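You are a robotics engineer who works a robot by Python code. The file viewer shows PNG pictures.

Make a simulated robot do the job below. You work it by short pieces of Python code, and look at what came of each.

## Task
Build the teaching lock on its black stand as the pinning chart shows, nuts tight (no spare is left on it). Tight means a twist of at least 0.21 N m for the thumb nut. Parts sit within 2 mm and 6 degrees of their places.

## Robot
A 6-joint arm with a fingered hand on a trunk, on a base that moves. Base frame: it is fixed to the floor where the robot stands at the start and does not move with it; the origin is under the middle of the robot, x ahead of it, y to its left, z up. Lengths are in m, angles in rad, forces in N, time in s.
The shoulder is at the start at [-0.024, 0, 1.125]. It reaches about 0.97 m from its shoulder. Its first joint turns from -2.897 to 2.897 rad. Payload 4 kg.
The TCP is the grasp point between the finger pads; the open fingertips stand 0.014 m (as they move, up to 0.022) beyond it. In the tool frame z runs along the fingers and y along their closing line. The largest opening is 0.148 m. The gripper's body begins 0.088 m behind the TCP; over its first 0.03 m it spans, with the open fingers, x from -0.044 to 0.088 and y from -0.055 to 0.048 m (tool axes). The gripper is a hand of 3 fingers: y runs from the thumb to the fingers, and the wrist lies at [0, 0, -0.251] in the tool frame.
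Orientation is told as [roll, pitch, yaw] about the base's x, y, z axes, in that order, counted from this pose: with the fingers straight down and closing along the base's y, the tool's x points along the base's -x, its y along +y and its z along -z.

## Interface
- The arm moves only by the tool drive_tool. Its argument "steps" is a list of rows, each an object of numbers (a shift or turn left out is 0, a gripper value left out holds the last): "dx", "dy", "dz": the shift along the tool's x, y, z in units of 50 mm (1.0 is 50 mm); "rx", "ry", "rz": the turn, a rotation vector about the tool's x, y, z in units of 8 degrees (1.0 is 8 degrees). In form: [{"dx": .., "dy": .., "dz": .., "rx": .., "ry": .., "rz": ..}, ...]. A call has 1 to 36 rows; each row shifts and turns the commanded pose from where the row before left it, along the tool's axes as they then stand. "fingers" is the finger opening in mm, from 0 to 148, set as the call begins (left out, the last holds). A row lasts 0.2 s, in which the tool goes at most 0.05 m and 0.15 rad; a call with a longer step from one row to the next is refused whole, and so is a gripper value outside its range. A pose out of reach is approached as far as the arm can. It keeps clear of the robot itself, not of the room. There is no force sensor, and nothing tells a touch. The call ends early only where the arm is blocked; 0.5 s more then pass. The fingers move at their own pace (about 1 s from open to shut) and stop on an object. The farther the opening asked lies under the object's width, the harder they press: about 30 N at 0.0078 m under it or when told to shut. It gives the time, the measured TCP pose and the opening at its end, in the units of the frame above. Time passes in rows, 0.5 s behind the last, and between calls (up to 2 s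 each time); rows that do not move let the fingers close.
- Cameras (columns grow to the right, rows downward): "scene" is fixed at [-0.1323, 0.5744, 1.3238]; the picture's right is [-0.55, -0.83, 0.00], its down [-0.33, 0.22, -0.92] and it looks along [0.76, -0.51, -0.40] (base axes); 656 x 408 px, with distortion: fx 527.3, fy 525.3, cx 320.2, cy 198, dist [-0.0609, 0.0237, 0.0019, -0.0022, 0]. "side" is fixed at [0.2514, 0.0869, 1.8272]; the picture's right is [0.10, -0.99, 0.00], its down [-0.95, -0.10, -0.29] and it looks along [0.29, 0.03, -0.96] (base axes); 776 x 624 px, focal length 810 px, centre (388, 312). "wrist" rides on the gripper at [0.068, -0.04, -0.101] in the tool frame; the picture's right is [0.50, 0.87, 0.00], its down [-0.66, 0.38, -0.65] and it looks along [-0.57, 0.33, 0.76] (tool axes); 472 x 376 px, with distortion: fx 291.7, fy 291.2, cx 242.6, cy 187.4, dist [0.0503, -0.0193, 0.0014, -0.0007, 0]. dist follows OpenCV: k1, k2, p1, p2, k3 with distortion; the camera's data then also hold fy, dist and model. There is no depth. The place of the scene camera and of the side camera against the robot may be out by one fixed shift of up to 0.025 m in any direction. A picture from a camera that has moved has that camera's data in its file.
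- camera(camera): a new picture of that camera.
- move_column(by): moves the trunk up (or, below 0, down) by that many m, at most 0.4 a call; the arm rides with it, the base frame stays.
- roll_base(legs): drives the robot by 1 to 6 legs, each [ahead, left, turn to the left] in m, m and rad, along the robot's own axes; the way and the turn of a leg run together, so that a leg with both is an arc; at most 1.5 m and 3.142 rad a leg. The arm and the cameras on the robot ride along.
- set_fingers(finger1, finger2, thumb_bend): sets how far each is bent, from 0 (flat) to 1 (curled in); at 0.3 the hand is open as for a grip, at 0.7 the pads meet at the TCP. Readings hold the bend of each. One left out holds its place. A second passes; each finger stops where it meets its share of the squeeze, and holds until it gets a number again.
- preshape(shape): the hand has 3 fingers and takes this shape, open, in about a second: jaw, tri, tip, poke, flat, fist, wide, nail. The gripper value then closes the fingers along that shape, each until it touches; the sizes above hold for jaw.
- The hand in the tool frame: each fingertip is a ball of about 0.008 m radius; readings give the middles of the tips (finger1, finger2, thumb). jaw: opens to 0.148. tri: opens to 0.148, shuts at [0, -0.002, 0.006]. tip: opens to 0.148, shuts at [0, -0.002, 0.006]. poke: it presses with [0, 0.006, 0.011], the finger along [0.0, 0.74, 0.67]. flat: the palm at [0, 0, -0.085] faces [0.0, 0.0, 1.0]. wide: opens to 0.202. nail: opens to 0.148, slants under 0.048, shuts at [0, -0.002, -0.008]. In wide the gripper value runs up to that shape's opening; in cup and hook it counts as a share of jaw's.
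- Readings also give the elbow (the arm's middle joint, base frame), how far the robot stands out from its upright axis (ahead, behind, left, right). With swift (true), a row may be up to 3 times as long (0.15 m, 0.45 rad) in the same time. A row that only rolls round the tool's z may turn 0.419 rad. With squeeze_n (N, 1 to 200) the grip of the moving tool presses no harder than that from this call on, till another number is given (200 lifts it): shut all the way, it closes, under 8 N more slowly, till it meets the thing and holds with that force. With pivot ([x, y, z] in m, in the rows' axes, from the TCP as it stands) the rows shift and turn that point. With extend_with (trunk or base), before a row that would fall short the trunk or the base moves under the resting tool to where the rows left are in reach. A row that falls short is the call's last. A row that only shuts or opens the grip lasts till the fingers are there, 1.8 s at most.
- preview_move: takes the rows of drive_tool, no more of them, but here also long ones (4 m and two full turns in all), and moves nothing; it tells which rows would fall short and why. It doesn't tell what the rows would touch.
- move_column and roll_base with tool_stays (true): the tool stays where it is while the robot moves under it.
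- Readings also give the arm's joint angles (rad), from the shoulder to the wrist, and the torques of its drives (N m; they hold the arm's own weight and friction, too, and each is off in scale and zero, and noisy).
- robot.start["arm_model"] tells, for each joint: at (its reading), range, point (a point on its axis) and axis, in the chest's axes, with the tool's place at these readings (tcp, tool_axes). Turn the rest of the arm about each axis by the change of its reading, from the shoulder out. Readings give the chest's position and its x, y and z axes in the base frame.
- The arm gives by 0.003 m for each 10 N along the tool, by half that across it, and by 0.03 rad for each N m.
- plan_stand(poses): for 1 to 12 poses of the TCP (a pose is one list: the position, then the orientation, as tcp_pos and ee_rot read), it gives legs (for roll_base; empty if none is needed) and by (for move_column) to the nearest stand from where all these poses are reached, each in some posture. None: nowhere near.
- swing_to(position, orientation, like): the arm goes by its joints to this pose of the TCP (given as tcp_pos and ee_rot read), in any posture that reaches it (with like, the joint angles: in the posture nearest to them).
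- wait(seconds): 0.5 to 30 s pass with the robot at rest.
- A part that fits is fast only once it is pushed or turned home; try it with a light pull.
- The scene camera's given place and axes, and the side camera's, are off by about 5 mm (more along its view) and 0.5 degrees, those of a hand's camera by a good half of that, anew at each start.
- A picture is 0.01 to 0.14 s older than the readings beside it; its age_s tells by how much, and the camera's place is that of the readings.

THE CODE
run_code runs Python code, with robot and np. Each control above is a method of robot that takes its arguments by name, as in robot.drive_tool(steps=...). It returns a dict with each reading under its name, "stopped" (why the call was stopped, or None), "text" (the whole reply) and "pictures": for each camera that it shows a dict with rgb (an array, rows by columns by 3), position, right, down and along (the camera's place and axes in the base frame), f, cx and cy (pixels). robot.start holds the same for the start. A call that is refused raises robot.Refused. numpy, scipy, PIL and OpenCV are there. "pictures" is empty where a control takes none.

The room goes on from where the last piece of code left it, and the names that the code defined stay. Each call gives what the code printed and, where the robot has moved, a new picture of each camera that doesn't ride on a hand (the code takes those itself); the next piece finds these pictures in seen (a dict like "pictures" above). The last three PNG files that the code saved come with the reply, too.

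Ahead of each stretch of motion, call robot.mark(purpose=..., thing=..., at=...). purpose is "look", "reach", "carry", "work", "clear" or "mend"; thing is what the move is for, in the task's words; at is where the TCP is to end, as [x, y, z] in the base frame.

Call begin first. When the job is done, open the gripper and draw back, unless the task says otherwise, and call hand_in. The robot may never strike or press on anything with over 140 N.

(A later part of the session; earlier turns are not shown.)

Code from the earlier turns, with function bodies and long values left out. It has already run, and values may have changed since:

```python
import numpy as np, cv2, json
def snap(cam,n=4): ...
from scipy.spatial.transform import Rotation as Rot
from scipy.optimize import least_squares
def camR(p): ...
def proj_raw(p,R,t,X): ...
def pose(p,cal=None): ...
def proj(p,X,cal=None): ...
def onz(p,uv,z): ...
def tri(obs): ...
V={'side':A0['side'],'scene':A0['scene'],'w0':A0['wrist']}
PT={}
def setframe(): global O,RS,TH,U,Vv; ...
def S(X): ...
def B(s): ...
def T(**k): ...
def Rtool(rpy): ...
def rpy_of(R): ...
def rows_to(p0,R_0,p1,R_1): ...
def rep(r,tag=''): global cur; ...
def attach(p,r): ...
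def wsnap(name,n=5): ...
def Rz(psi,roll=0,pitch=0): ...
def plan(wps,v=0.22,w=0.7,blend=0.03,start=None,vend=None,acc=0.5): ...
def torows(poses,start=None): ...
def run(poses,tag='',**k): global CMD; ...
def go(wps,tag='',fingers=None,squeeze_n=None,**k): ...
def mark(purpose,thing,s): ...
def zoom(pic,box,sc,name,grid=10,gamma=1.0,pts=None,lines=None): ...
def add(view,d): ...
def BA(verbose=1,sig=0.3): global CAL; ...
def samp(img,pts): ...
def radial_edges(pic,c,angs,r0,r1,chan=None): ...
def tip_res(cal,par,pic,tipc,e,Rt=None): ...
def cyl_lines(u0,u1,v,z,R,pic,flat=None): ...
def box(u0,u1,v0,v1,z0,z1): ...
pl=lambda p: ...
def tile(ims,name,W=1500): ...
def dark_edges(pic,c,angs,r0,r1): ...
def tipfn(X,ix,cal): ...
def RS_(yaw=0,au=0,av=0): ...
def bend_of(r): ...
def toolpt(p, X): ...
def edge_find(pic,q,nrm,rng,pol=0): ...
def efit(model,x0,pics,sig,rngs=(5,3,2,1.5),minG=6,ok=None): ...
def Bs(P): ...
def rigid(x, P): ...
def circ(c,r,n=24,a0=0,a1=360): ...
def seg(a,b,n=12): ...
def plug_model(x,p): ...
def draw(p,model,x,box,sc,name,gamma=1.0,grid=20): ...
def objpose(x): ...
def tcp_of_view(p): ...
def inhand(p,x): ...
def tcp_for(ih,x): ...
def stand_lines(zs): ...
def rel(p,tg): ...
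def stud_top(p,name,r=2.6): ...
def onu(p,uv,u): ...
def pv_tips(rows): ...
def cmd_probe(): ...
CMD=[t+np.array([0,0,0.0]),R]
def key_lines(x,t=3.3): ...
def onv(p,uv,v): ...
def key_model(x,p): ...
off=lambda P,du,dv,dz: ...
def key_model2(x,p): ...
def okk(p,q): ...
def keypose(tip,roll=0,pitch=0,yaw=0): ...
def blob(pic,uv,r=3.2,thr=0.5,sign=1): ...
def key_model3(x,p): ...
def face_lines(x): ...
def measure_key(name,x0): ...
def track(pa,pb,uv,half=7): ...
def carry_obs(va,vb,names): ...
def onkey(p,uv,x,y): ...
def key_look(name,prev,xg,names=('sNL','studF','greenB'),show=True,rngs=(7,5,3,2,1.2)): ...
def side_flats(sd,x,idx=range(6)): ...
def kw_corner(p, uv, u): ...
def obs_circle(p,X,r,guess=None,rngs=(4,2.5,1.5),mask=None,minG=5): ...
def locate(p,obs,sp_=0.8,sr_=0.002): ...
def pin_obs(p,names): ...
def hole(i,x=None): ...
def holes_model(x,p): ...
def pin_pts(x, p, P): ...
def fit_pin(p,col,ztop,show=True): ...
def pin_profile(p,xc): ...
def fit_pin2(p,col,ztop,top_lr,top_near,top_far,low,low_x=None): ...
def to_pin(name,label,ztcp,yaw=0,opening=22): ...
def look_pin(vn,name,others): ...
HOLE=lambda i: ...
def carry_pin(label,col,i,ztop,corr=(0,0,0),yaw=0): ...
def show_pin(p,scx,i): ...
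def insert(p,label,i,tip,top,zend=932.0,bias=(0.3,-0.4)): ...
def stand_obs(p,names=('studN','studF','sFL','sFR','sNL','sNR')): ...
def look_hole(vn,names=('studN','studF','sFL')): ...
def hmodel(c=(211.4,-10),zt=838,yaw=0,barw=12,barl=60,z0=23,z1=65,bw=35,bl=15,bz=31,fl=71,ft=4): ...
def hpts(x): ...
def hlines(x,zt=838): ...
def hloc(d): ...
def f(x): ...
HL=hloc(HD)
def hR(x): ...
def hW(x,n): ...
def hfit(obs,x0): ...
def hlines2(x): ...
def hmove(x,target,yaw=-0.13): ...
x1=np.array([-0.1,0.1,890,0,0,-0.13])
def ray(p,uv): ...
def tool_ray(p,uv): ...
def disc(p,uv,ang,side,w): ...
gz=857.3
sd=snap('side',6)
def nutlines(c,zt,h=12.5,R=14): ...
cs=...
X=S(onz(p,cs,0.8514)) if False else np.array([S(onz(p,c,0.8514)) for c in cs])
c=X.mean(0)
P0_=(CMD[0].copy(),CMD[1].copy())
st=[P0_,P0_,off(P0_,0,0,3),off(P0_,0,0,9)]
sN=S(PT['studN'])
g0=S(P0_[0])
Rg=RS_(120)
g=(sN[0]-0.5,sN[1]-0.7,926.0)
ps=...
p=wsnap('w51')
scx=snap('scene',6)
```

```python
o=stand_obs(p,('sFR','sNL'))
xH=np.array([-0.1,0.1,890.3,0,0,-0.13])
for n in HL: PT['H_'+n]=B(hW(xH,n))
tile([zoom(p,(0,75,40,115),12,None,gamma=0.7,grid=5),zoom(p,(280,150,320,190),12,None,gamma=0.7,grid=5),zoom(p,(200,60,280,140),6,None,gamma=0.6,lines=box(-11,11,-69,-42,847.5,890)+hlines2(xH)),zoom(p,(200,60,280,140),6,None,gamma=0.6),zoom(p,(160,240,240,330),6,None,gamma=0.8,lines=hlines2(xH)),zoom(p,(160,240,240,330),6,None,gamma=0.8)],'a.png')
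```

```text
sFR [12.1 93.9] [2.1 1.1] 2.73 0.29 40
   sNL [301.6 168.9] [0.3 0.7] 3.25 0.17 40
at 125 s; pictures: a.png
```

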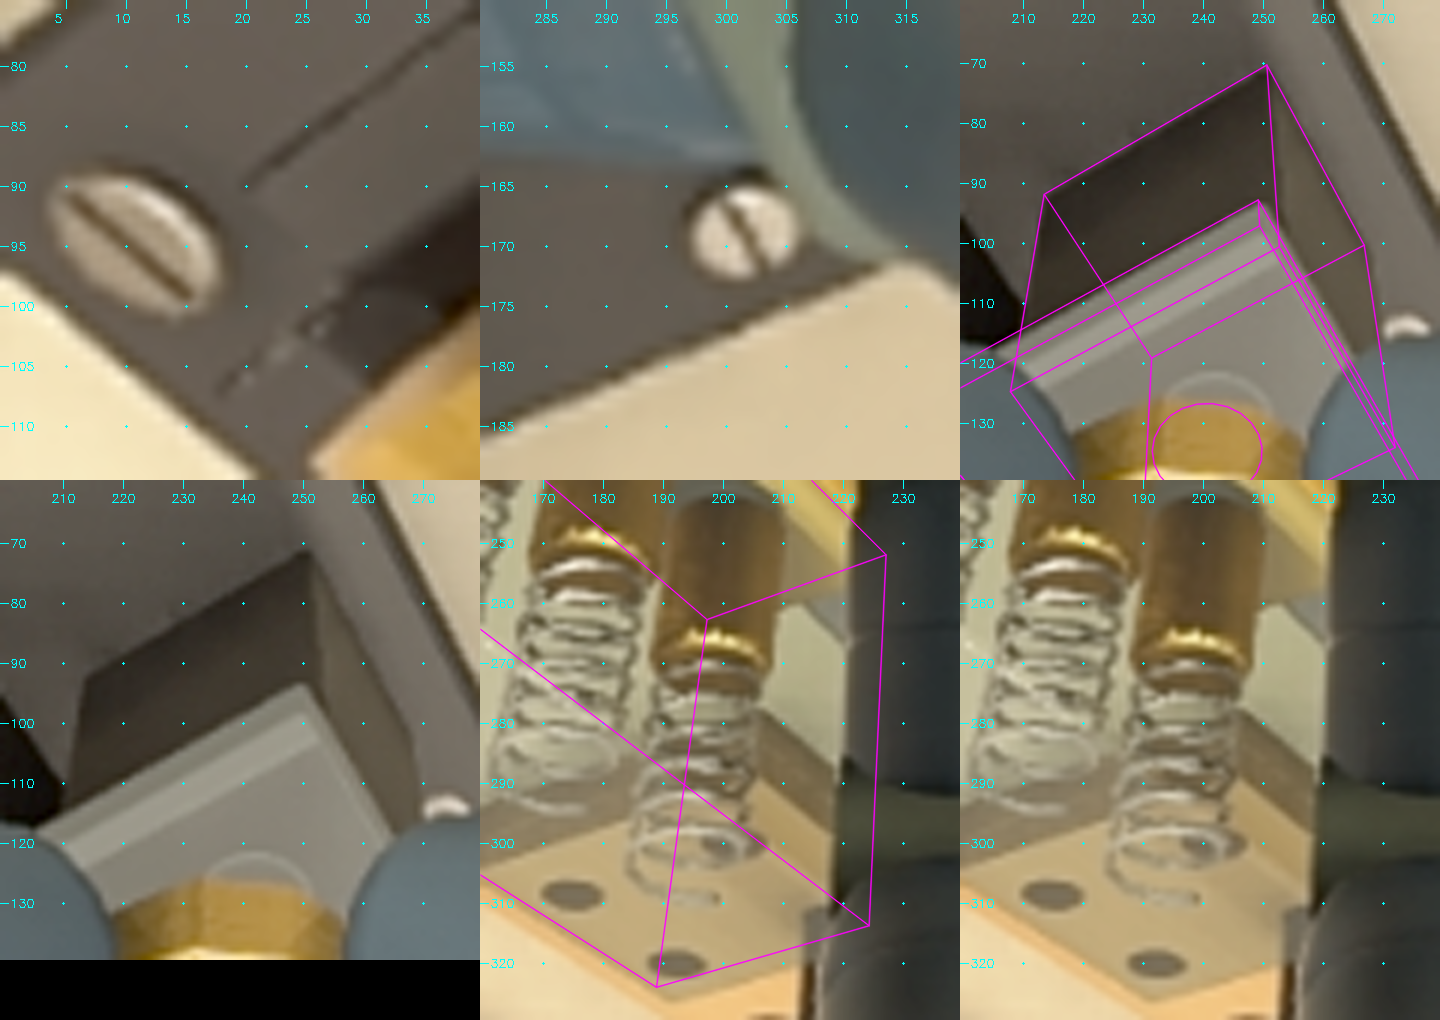

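```python
PT['pN_ro']=B((11,-69,847.5)); PT['pN_ri']=B((11,-42,847.5))
locate(p,{'sFR':np.array([10.7,95.0]),'sNL':np.array([301.6,168.9]),'pN_ro':np.array([251.1,70.8]),'pN_ri':np.array([213.8,92.7]),'H_fl_bNL':np.array([250.2,92.8])})
q=proj(p,np.array([B(s_) for s_ in circ((sN[0],sN[1],890),4.7,90)])); k=q[:,1].argmin(); print('flange hole arc',q[k])
def gon(c,R,ph,tilt=(0,0),dz=0):
    a=np.radians(ph+30*np.arange(12)); P=np.c_[R*np.cos(a),R*np.sin(a),np.full(12,dz)]
    return P@Rot.from_euler('xy',tilt,degrees=True).as_matrix().T+c
def fit_gon(p,cs,x0,extra=None,R=None,sgt=3.0):
    cs=np.array(cs,float)
    def f(x):
        q=proj(p,np.array([B(s_) for s_ in gon(x[:3],x[3],x[4],x[5:7])])); k=np.linalg.norm(q[None]-cs[:,None],axis=2).argmin(1)
        r=[((q[k]-cs)/0.5).ravel(),x[5:7]/sgt]
        if R: r.append([(x[3]-R)/0.05])
        if extra: r.append(extra(x))
        return np.concatenate(r)
    best=min((least_squares(f,np.r_[x0[:4],ph,0,0]) for ph in (0,10,20)),key=lambda s:s.cost)
    print('nut',np.round(best.x,2),'rms',np.round(np.sqrt(np.mean(best.fun[:2*len(cs)]**2))*0.5,2)); return best.x
x50=fit_gon(V['w50'],cs,[-240,11,851.4,13.7],extra=lambda x:[(x[2]-851.4)/0.1],sgt=0.1)
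cs2=[(232,137.5),(248.5,138.3),(267.3,159),(265.2,171.5),(256.5,181),(227.5,184.3),(214.5,177),(208,165.3),(217.5,143)]
xn=fit_gon(p,cs2,[0,-55.6,921,13.7],extra=lambda x:(proj(scx,B(x[:3]))[0]-(370,240.2))/0.3)
xn2=fit_gon(p,cs2,[0,-55.6,921,13.7],R=x50[3])
print(sN,toolpt(p,B(xn[:3])),proj(scx,PT['studN']))
```

```text
locate res 0.55 true tcp [  1.56 -54.54 925.57] true-cmd [ 2.3   1.71 -0.43] rot [-4.7 -3.  -0.1]
flange hole arc [241.7059 122.4733]
nut [-240.3    11.41  851.4    13.64    9.72    0.      0.06] rms 0.88
nut [  1.76 -54.51 921.21  13.73   9.03  -1.59  -0.05] rms 0.4
nut [  2.2  -54.77 921.92  13.64   9.03  -1.59  -0.05] rms 0.4
[ -0.237  -55.5523 903.9604] [ 0.0367 -0.1872  4.359 ] [[369.6755 250.0298]]
at 125 s; pictures: none, as the robot has not moved
```

```python
P0_=(CMD[0].copy(),CMD[1].copy())
r=run([off(P0_,-1.9,-1.0,-0.8),off(P0_,-2.1,-1.1,-2.2),off(P0_,-2.1,-1.1,-4.0),off(P0_,-2.1,-1.1,-6),off(P0_,-2.1,-1.1,-7.5)],'nut onto stud')
p=wsnap('w52'); scx=snap('scene',6)
def show_nut(p,scx,s0,box_s):
    tile([zoom(p,(190,105,290,205),7,None,gamma=0.8),zoom(scx,box_s,12,None,gamma=0.8,grid=5),zoom(p,(0,0,472,376),2,None,grid=40,gamma=0.8,pts=proj(p,np.array([PT[n] for n in('studN','studF','sFL','sNL','sNR','sFR')])))],'a.png')
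show_nut(p,scx,sN,(340,205,400,270))
o=stand_obs(p,('sFR','sNL','sNR'))
```

```text
nut onto stud t 126.3 stop None tcp [0.4607 0.0785 0.9195] S [ -2.2 -57.8 919.5] rpy [-0.11  0.   61.65] open 0.0233 jaw bend [0.64, 0.65, 0.63]
   tips [[16.9, 9.3, 5.3], [-15.3, 9.3, 4.6], [0.2, -19.1, 6.0]] q [-0.161, 0.269, 0.0, 2.241, -0.047, 0.501, -2.445] tau [-0.45, -12.51, 0.13, -3.87, 0.03, -0.17, -0.02]
   rows 5 meas-cmd S mm [ 0.6 -0.4  1. ] mrad [ 1.  -1.7  2.7]
cam raw-minus-model (tool mm) [ 0.6 -0.9 -2.3] rot mrad [1.2 0.1 1.4]
   sNL [300.6 172. ] [3.1 0.4] 3.33 0.16 40
at 126 s; pictures: scene, side, a.png
```

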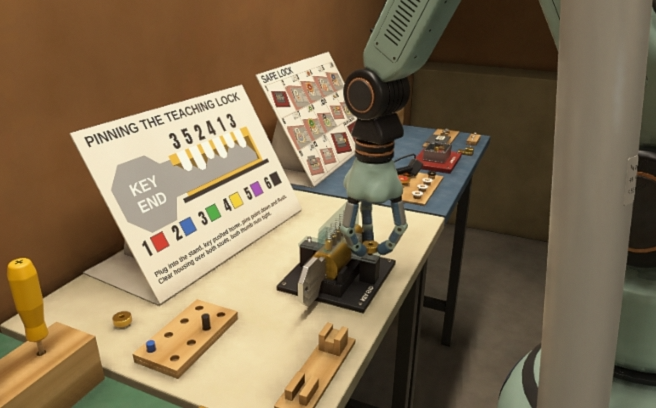

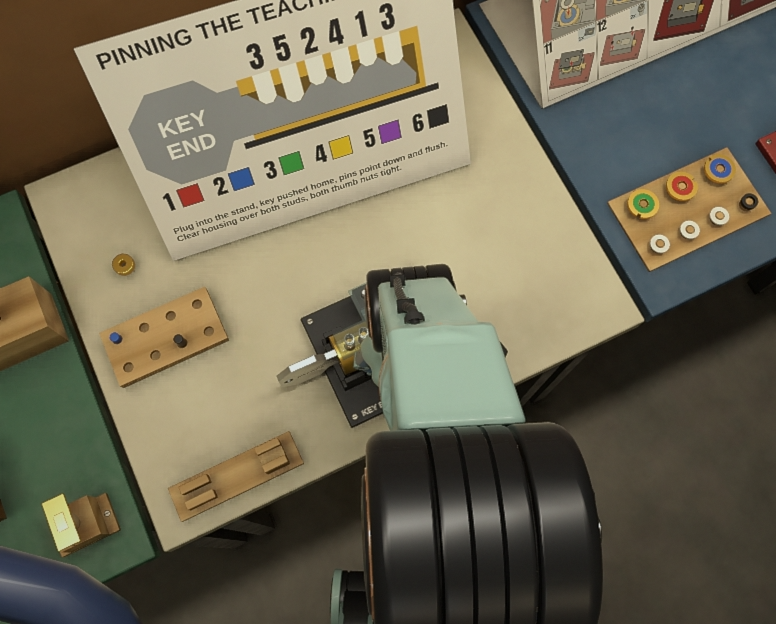

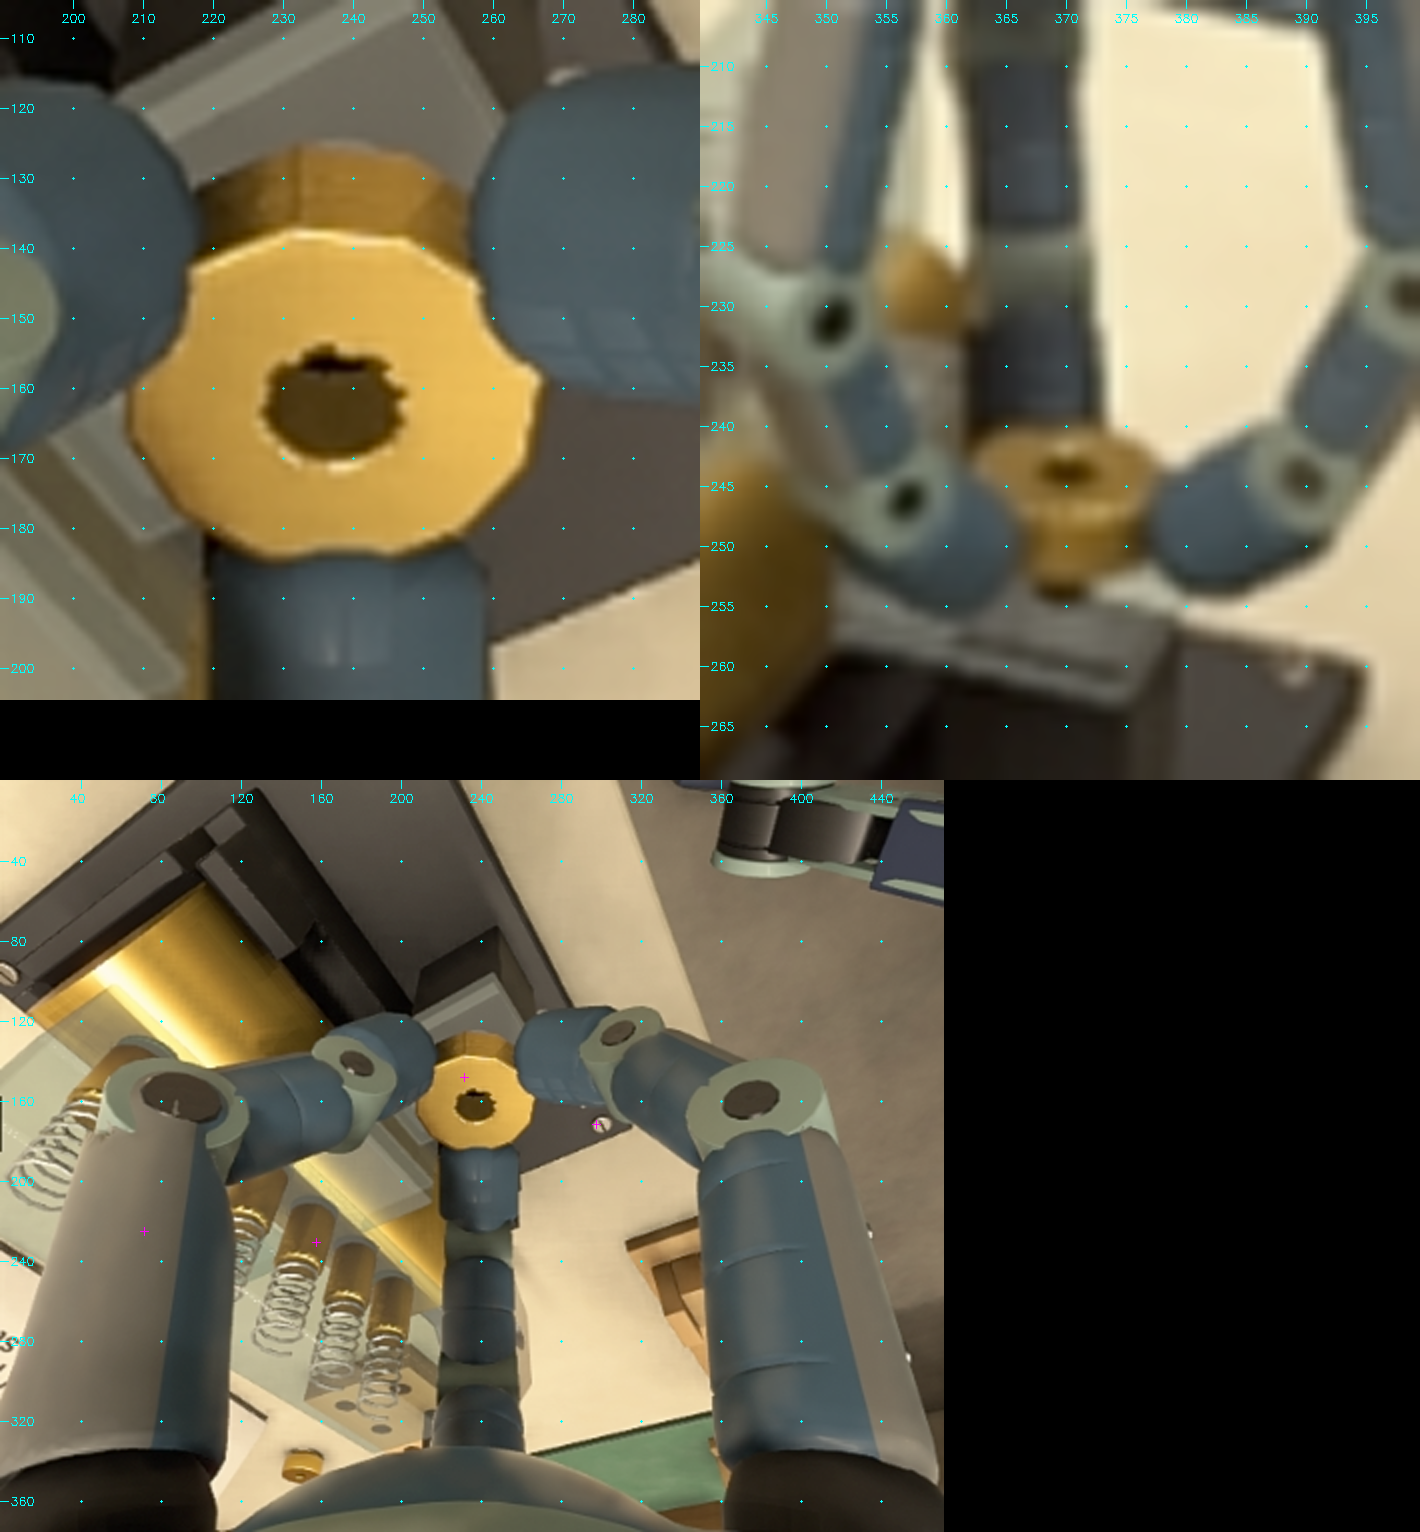

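```python
P0_=(CMD[0].copy(),CMD[1].copy())
r=run([off(P0_,0,0,-1.7),off(P0_,0,0,-3.2)],'nut to thread')
p=wsnap('w53'); scx=snap('scene',6)
show_nut(p,scx,sN,(340,205,400,270))
o=stand_obs(p,('sFR','sNL','sNR'))
```

```text
nut to thread t 127.0 stop None tcp [0.4615 0.079  0.92  ] S [ -2.2 -56.8 920. ] rpy [-0.23 -0.11 61.65] open 0.024 jaw bend [0.65, 0.65, 0.63]
   tips [[16.8, 7.6, 4.9], [-15.3, 9.3, 4.6], [0.2, -19.1, 6.0]] q [-0.161, 0.272, 0.0, 2.243, -0.049, 0.496, -2.445] tau [-0.52, -10.12, -0.11, -2.33, -0.06, 0.02, 0.05]
   rows 2 meas-cmd S mm [0.6 0.5 4.7] mrad [ 3.7 -2.5  2.7]
cam raw-minus-model (tool mm) [1.  0.5 0.7] rot mrad [1.9 0.1 0.4]
   sNL [300.9 173.2] [2.  2.6] 3.29 0.09 40
at 127 s; pictures: scene, side, a.png
```

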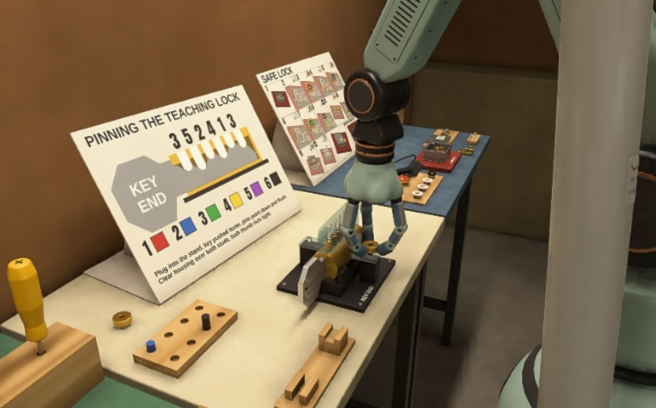

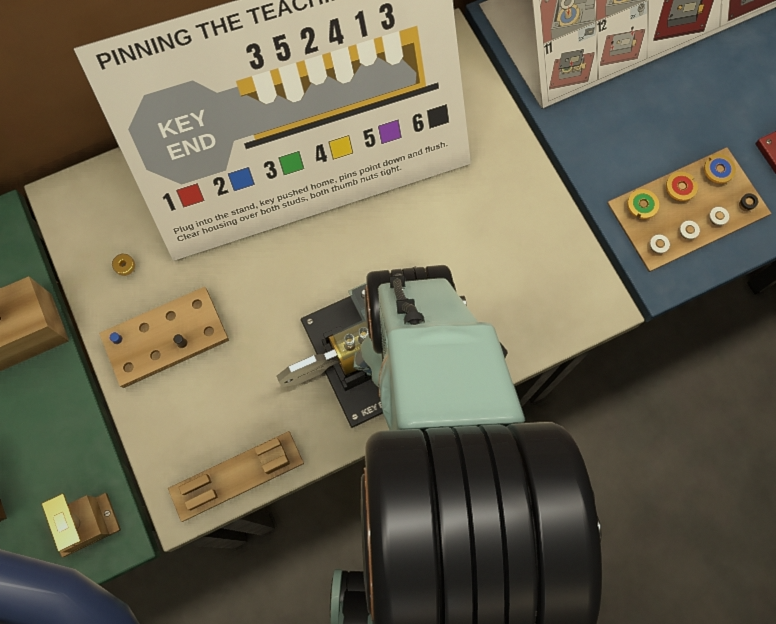

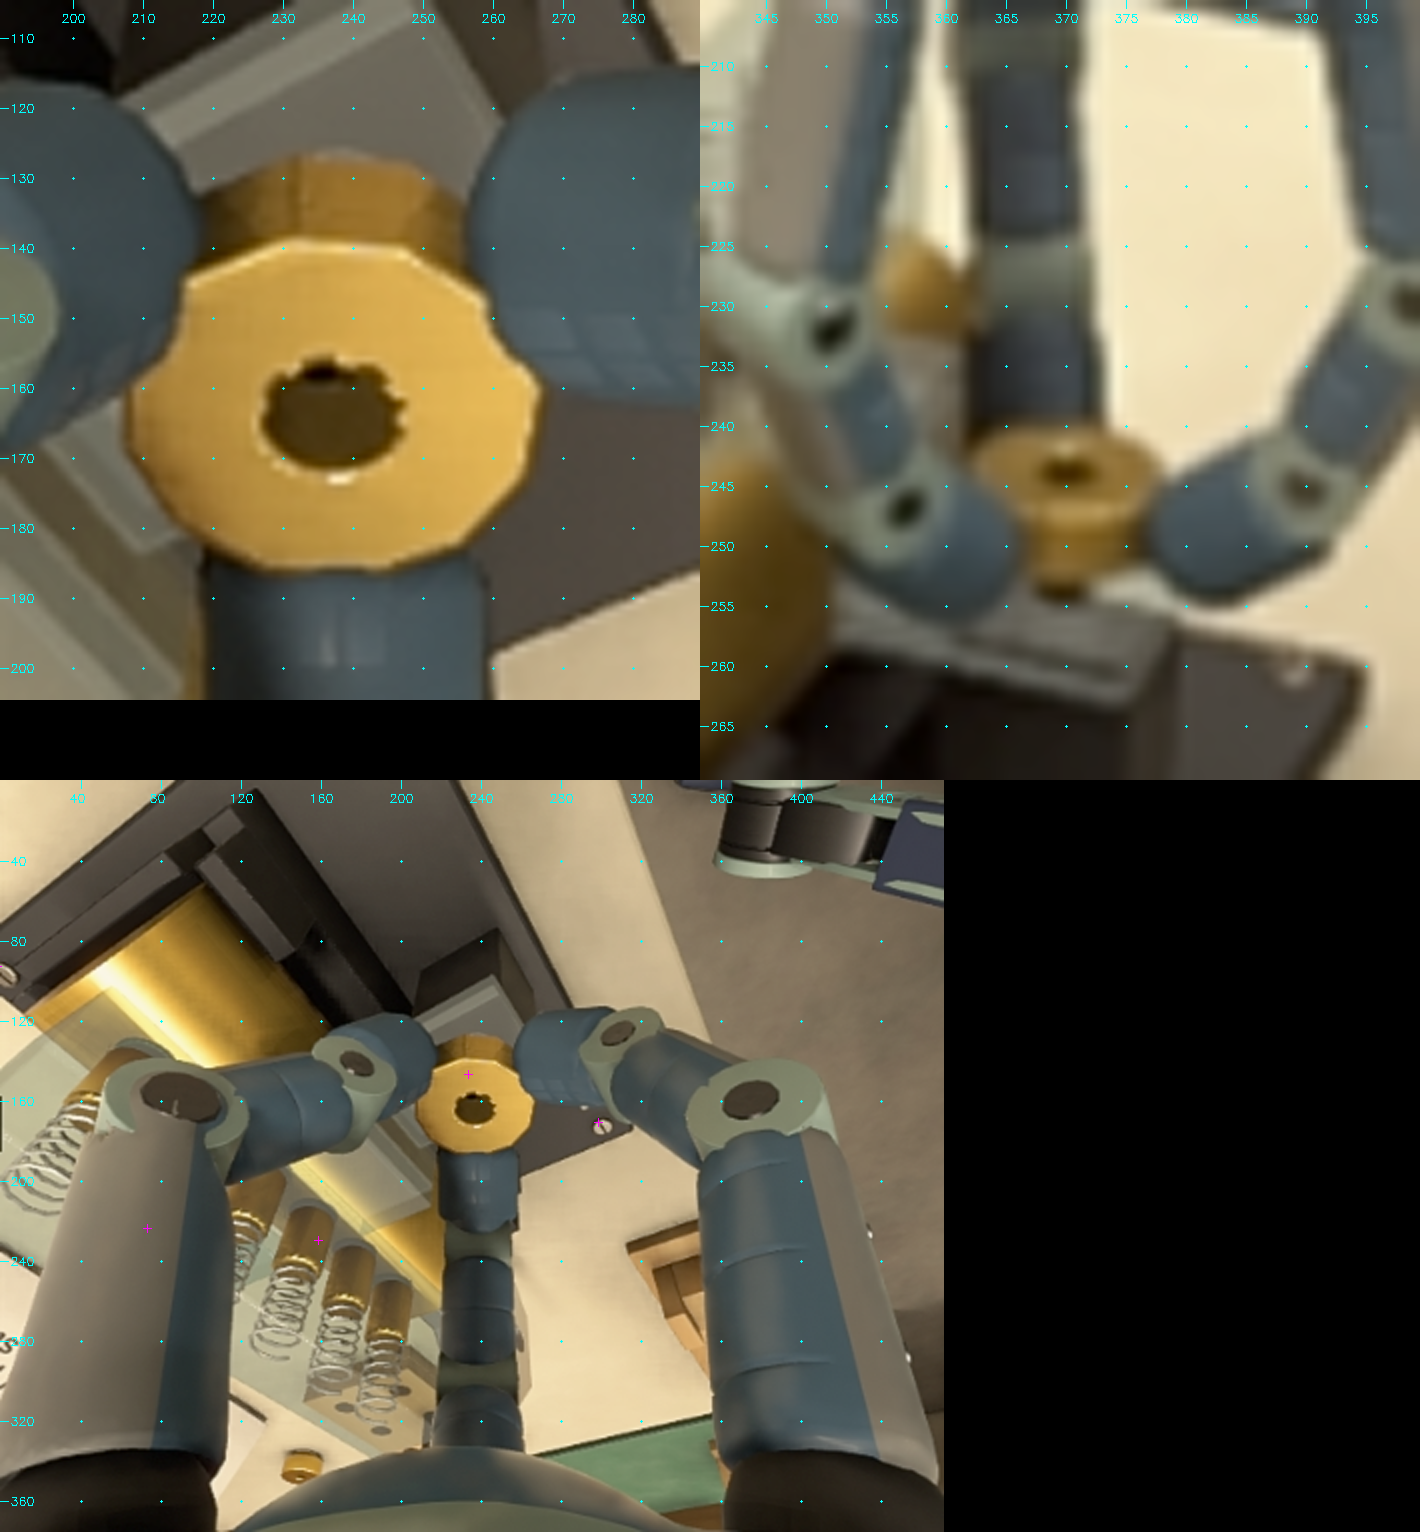

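```python
def finger_pts(r):
    out=[]
    for ang,th in ((30,0),(150,0),(-90,1)):
        e=np.array([np.cos(np.radians(ang)),np.sin(np.radians(ang)),0]); z=np.array([0,0,1.])
        T_=e*r+z*10.2; Dj=e*(r+(11.5 if th else 16.4))+z*(-14.5 if th else -10.6); K=e*((44.2 if th else 42.8)+(r-12)*0.62)+z*(-38.4-(r-12)*0.17); Bs_=e*32+z*(-95)
        for a,b,ra,rb,nm in ((T_,Dj,8,9.5,'dist'),(Dj,K,9.5,10,'mid'),(K,K,12.5,12.5,'kn'),(K,Bs_,11,11,'prox')):
            for f_ in np.linspace(0,1,9): out.append((a+(b-a)*f_,ra+(rb-ra)*f_,nm))
    return np.array([o[0] for o in out]),np.array([o[1] for o in out]),[o[2] for o in out]
BOX={'bridge':([-15.75,-33.5,890],[15.75,33.5,920.9]),'bar':([-59.6,-11.5,915],[59.6,11.5,954.7]),'flange':([-15.75,-69.5,890],[15.75,69.5,895.2])}
def clear(tcpS,R,r):
    P,rad,nm=finger_pts(r); X=P@(RS.T@R).T+tcpS; res={}
    for k,(lo,hi) in BOX.items():
        d=np.linalg.norm(np.maximum(0,np.maximum(np.array(lo)-X,X-np.array(hi))),axis=1)-rad; res[k]=(round(float(d.min()),1),nm[d.argmin()])
    return res
def tcp_at(c,R,zc=16.2):   # TCP that puts the tool point (0,0,zc) at c
    return np.array(c)-(RS.T@R)[:,2]*zc
for top in (914.9,908.6):
  for r_ in (8,10,12):
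    for tilt in (0,4,8):
      for o_ in (0,1.5):
        cl=[clear(tcp_at((0,-55.6-o_,top),RS_(y,tilt)),RS_(y,tilt),r_) for y in range(0,360,10)]
        print(top,r_,tilt,o_,min(c['bridge'] for c in cl),min(c['bar'] for c in cl))
print(S(B((0,0,0))),(RS.T@RS_(0,8))[:,2])
for top in (914.9,908.6):
  for y in (120,116,112,108,104,100):
    print(top,y,clear(np.array([0,-55.6,top+5.5]),RS_(y),19))
```

```text
914.9 8 0 0 (2.6, 'dist') (0.7, 'mid')
914.9 8 0 1.5 (3.7, 'dist') (1.9, 'mid')
914.9 8 4 0 (4.0, 'dist') (4.5, 'mid')
914.9 8 4 1.5 (5.1, 'dist') (5.9, 'mid')
914.9 8 8 0 (5.1, 'dist') (8.4, 'mid')
914.9 8 8 1.5 (6.4, 'dist') (9.7, 'mid')
914.9 10 0 0 (1.2, 'dist') (-0.6, 'mid')
914.9 10 0 1.5 (2.2, 'dist') (0.8, 'mid')
914.9 10 4 0 (2.4, 'dist') (3.3, 'mid')
914.9 10 4 1.5 (3.6, 'dist') (4.6, 'mid')
914.9 10 8 0 (3.6, 'dist') (7.1, 'mid')
914.9 10 8 1.5 (4.9, 'dist') (8.6, 'mid')
914.9 12 0 0 (-0.4, 'dist') (-1.8, 'mid')
914.9 12 0 1.5 (0.8, 'dist') (-0.5, 'mid')
914.9 12 4 0 (0.9, 'dist') (2.1, 'mid')
914.9 12 4 1.5 (2.1, 'dist') (3.5, 'mid')
914.9 12 8 0 (2.2, 'dist') (5.8, 'mid')
914.9 12 8 1.5 (3.4, 'dist') (7.2, 'mid')
908.6 8 0 0 (-1.6, 'dist') (-4.3, 'kn')
908.6 8 0 1.5 (-0.4, 'dist') (-3.8, 'kn')
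908.6 8 4 0 (0.0, 'dist') (-0.2, 'kn')
908.6 8 4 1.5 (1.3, 'dist') (0.6, 'kn')
908.6 8 8 0 (1.6, 'dist') (4.2, 'kn')
908.6 8 8 1.5 (2.9, 'dist') (5.1, 'kn')
908.6 10 0 0 (-3.1, 'dist') (-4.3, 'kn')
908.6 10 0 1.5 (-2.0, 'dist') (-3.9, 'kn')
908.6 10 4 0 (-1.4, 'dist') (-0.4, 'kn')
908.6 10 4 1.5 (-0.3, 'dist') (0.3, 'kn')
908.6 10 8 0 (0.2, 'dist') (3.9, 'kn')
908.6 10 8 1.5 (1.4, 'dist') (4.8, 'kn')
908.6 12 0 0 (-4.3, 'dist') (-4.7, 'mid')
908.6 12 0 1.5 (-3.4, 'dist') (-3.9, 'kn')
908.6 12 4 0 (-2.9, 'dist') (-0.6, 'mid')
908.6 12 4 1.5 (-1.6, 'dist') (0.1, 'kn')
908.6 12 8 0 (-1.4, 'dist') (3.7, 'kn')
908.6 12 8 1.5 (-0.1, 'dist') (4.5, 'kn')
[0. 0. 0.] [ 0.      0.1392 -0.9903]
914.9 120 {'bridge': (2.6, 'dist'), 'bar': (8.0, 'kn'), 'flange': (7.0, 'dist')}
914.9 116 {'bridge': (0.9, 'dist'), 'bar': (6.0, 'kn'), 'flange': (7.0, 'dist')}
914.9 112 {'bridge': (-0.9, 'dist'), 'bar': (3.5, 'kn'), 'flange': (7.0, 'dist')}
914.9 108 {'bridge': (-2.8, 'dist'), 'bar': (1.1, 'kn'), 'flange': (7.0, 'dist')}
914.9 104 {'bridge': (-4.7, 'dist'), 'bar': (-1.0, 'kn'), 'flange': (7.0, 'dist')}
914.9 100 {'bridge': (-6.6, 'dist'), 'bar': (-2.9, 'kn'), 'flange': (7.0, 'dist')}
908.6 120 {'bridge': (2.4, 'dist'), 'bar': (7.3, 'kn'), 'flange': (0.7, 'dist')}
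908.6 116 {'bridge': (0.9, 'dist'), 'bar': (5.2, 'kn'), 'flange': (0.7, 'dist')}
908.6 112 {'bridge': (-0.9, 'dist'), 'bar': (2.6, 'kn'), 'flange': (0.7, 'dist')}
908.6 108 {'bridge': (-2.8, 'dist'), 'bar': (0.1, 'kn'), 'flange': (0.7, 'dist')}
908.6 104 {'bridge': (-4.7, 'dist'), 'bar': (-2.3, 'kn'), 'flange': (0.7, 'dist')}
908.6 100 {'bridge': (-6.6, 'dist'), 'bar': (-4.5, 'kn'), 'flange': (0.7, 'dist')}
at 127 s; pictures: none, as the robot has not moved
```

```python
def spin_pose(c,ztip,yaw,tilt,bias=(0,0)):
    R=RS_(yaw,tilt); return (B(tcp_at((c[0]+bias[0],c[1]+bias[1],ztip),R,18.2)),R)
P0_=(CMD[0].copy(),CMD[1].copy()); c0=S(P0_[0]); print(c0)
mark('work','thumb nut',(sN[0],sN[1],936))
r=run([off(P0_,0,0,2),off(P0_,0,0,4.5),off(P0_,0,0,11),off(P0_,0,0,19),off(P0_,0,0,22.5)],'off rim',fingers=33.0)
p=wsnap('w54'); scx=snap('scene',6)
show_nut(p,scx,sN,(340,205,400,270))
o=stand_obs(p,('sFR','sNL','sNR'))
```

```text
[ -2.837  -57.3523 915.3   ]
off rim t 128.3 stop None tcp [0.4623 0.0771 0.9382] S [ -0.2 -57.1 938.2] rpy [-0.17  0.   61.65] open 0.0332 jaw bend [0.62, 0.61, 0.61]
   tips [[21.3, 11.3, 5.1], [-21.4, 11.1, 6.4], [0.1, -24.0, 6.6]] q [-0.161, 0.225, 0.0, 2.234, -0.044, 0.552, -2.449] tau [-0.44, -12.86, 0.07, -4.7, -0.02, 0.07, -0.06]
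   rows 5 meas-cmd S mm [2.6 0.2 0.4] mrad [ 1.5 -2.6  2.7]
cam raw-minus-model (tool mm) [-0.2  3.7 -1. ] rot mrad [-0.3  0.4  1.4]
   sFR [18.6 84.2] [ 0.8 -0.4] 2.76 0.33 40
   sNL [296.3 159.7] [0.3 0.9] 2.65 0.17 40
at 128 s; pictures: scene, side, a.png
```

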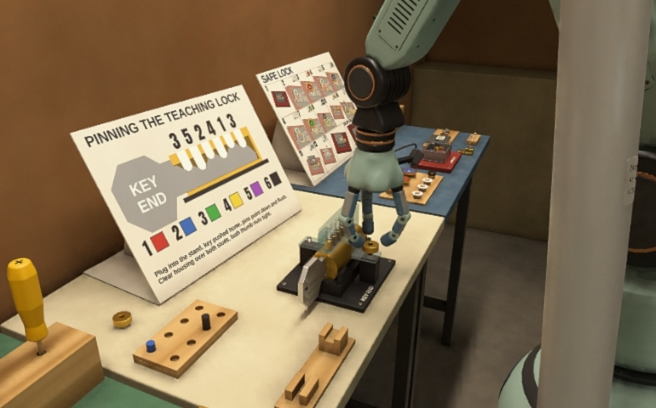

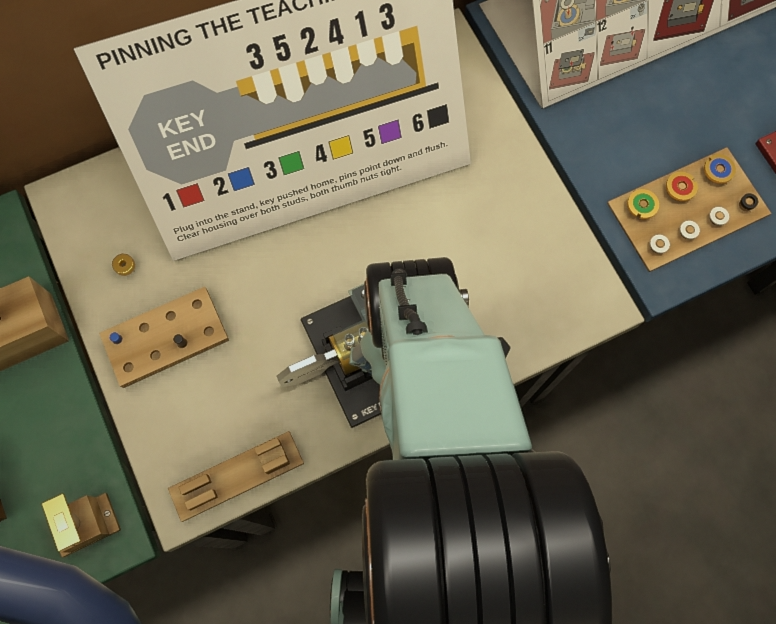

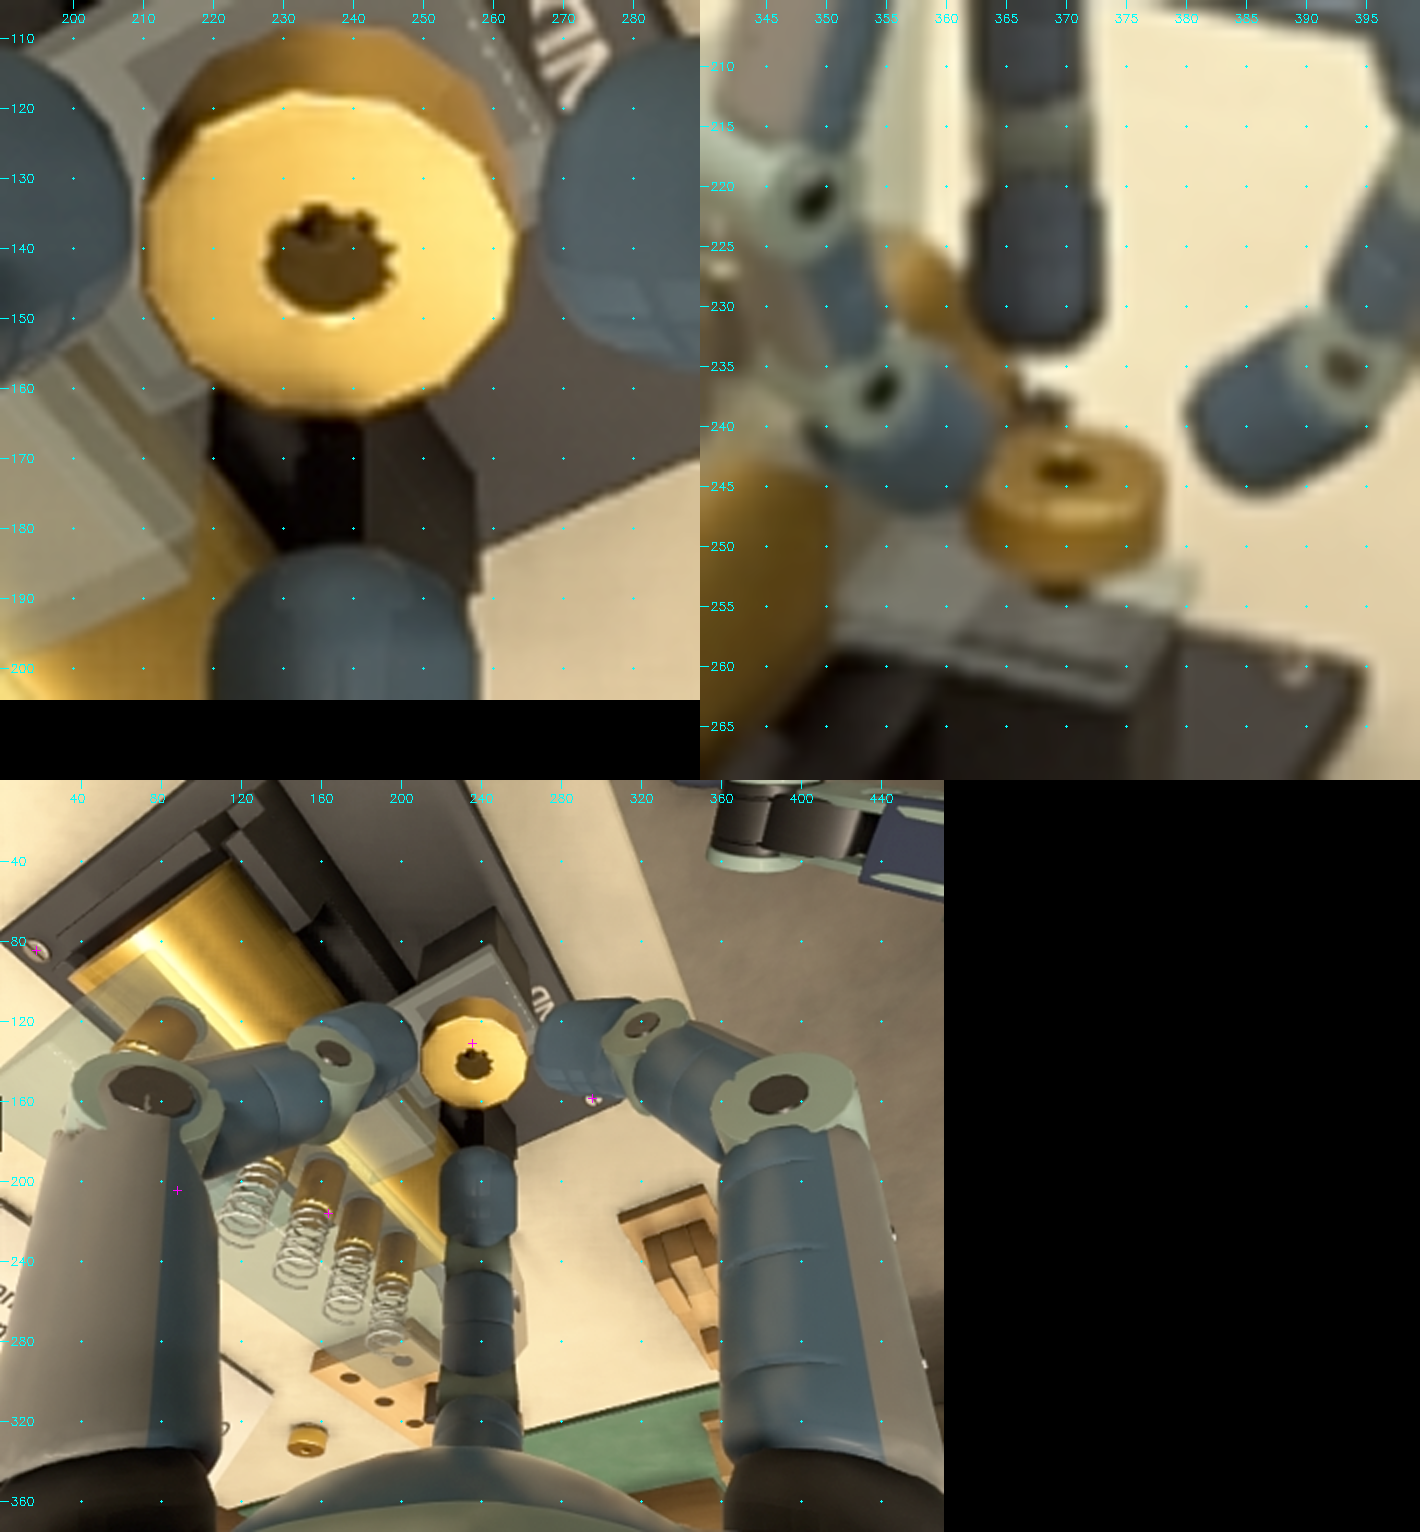

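```python
locate(p,{'sFR':np.array([18.0,85.0]),'sNL':np.array([296.3,159.7])})
cs3=[(231.5,117.3),(246,119.3),(257.5,127),(263.5,138.7),(262,150.5),(253.5,160),(240.5,164.6),(227,163.7),(215.5,157),(209.4,146),(210.2,133.5),(218,122.8)]
xn=fit_gon(p,cs3,[0,-55.6,915,13.7],extra=lambda x:np.r_[(proj(scx,B(x[:3]))[0]-(369.8,243.7))/0.3])
xn2=fit_gon(p,cs3,[0,-55.6,915,13.7],extra=lambda x:(x[:2]-sN[:2])/0.2)
print(toolpt(p,B(xn[:3])))
pv=robot.preview_move(steps=torows([spin_pose(sN,918,y,3) for y in (120,134,148)]+[spin_pose(sN,918,y,3) for y in np.linspace(148,-184,16)[1:]])); print(pv['text'][:600])
print([ (j['range']) for j in robot.start['arm_model']['joints']] if 'joints' in robot.start['arm_model'] else robot.start['arm_model'])
```

```text
locate res 0.17 true tcp [  0.14 -57.1  937.68] true-cmd [ 2.98  0.25 -0.12] rot [ 1.9 -3.3  3.8]
nut [  0.22 -55.97 915.23  13.77   9.31   0.52   1.17] rms 0.29
nut [ -0.3  -55.65 914.25  13.87   9.31   0.52   1.18] rms 0.29
[-0.9422 -0.5479 22.4528]
every row is in reach
fingertips at the last pose, as now bent (base frame): [[0.464, 0.053, 0.93], [0.444, 0.09, 0.93], [0.485, 0.088, 0.931]]
{'at': [-0.04555, -0.14748, 0.0, 1.93749, -0.00646, 1.21894, -1.5235], 'range': [[-2.86234, 2.86234], [-1.46608, 2.05949], [0.0, 0.0], [0.03491, 2.56563], [-2.86234, 2.86234], [-2.00713, 2.00713], [-3.00197, 3.00197]], 'point': [[0.03, 0.0, -0.1675], [0.03, 0.0, 0.0], [0.0135, -0.0007, 0.1111], [0.0126, -0.0008, 0.3759], [0.1287, 0.0045, 0.389], [0.3578, 0.015, 0.3379], [0.3671, 0.015, 0.2685]], 'axis': [[0.0, 0.0, -1.0], [-0.0456, 0.999, 0.0], [0.0, 0.0, 0.0], [-0.0456, 0.999, 0.0], [0.9751, 0.0445, -0.2174], [-0.047, 0.9989, -0.0063], [0.1325, 0.0, -0.9912]], 'slides': [False, False, False, False, False, False, False], 'tcp': [0.3911, 0.015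, 0.0894], 'tool_axes': [[-0.9912, -0.0001, -0.1325], [-0.0001, 1.0, 0.0], [0.1325, 0.0, -0.9912]]}
at 128 s; pictures: scene, side
```

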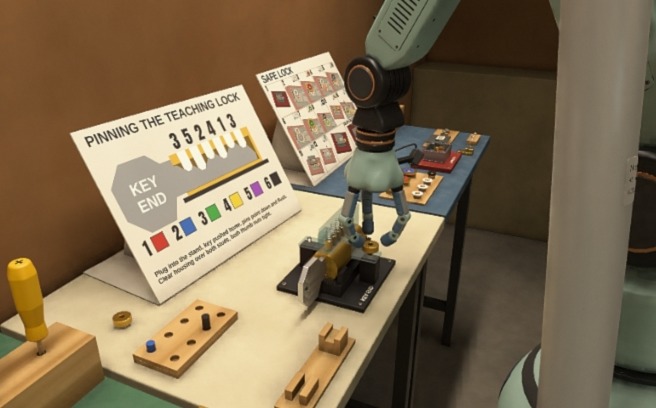

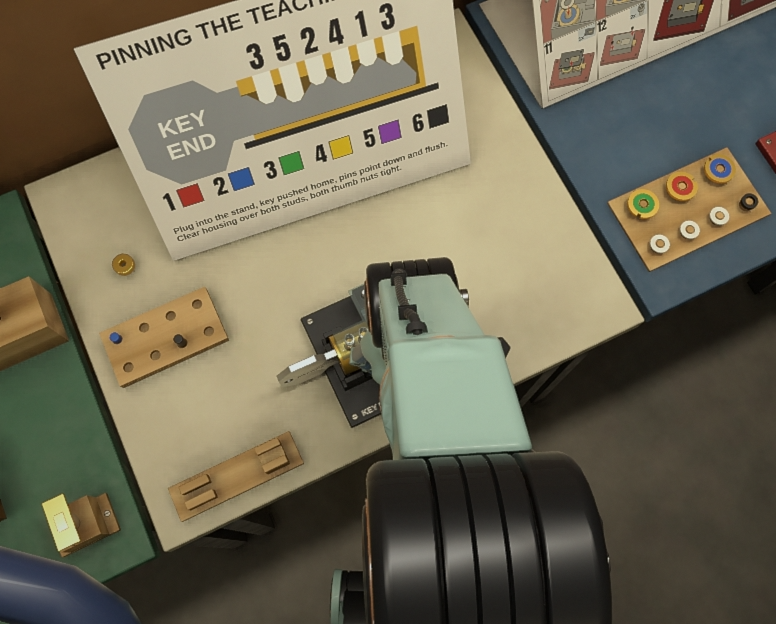

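```python
bias=np.array([-2.4,-0.6])
mark('work','thumb nut',(sN[0],sN[1],928))
ps=[spin_pose(sN,z,120,t_,bias) for z,t_ in ((919.5,1),(919,2.3),(917.5,3),(915,3),(912,3),(909.5,3))]
r=run(ps,'tips on nut',fingers=4.0,squeeze_n=200.0)
p=wsnap('w55'); scx=snap('scene',6)
show_nut(p,scx,sN,(340,205,400,270))
```

```text
tips on nut t 130.0 stop None tcp [0.4618 0.0775 0.9299] S [ -0.8 -57.4 929.9] rpy [-1.38 -2.64 61.59] open 0.0076 jaw bend [0.71, 0.71, 0.69]
   tips [[7.4, 3.6, 2.4], [-5.0, 3.9, 2.8], [0.2, -7.4, 2.6]] q [-0.143, 0.225, 0.0, 2.272, 0.01, 0.468, -2.515] tau [-1.3, -10.26, -0.11, -3.55, 0.3, -0.32, -0.05]
   rows 6 meas-cmd S mm [ 1.8 -0.3  2.2] mrad [-0.5  2.2  1.2]
cam raw-minus-model (tool mm) [ 0.6 -0.6 -0.4] rot mrad [ 0.7  0.9 -0.9]
at 130 s; pictures: scene, side, a.png
```

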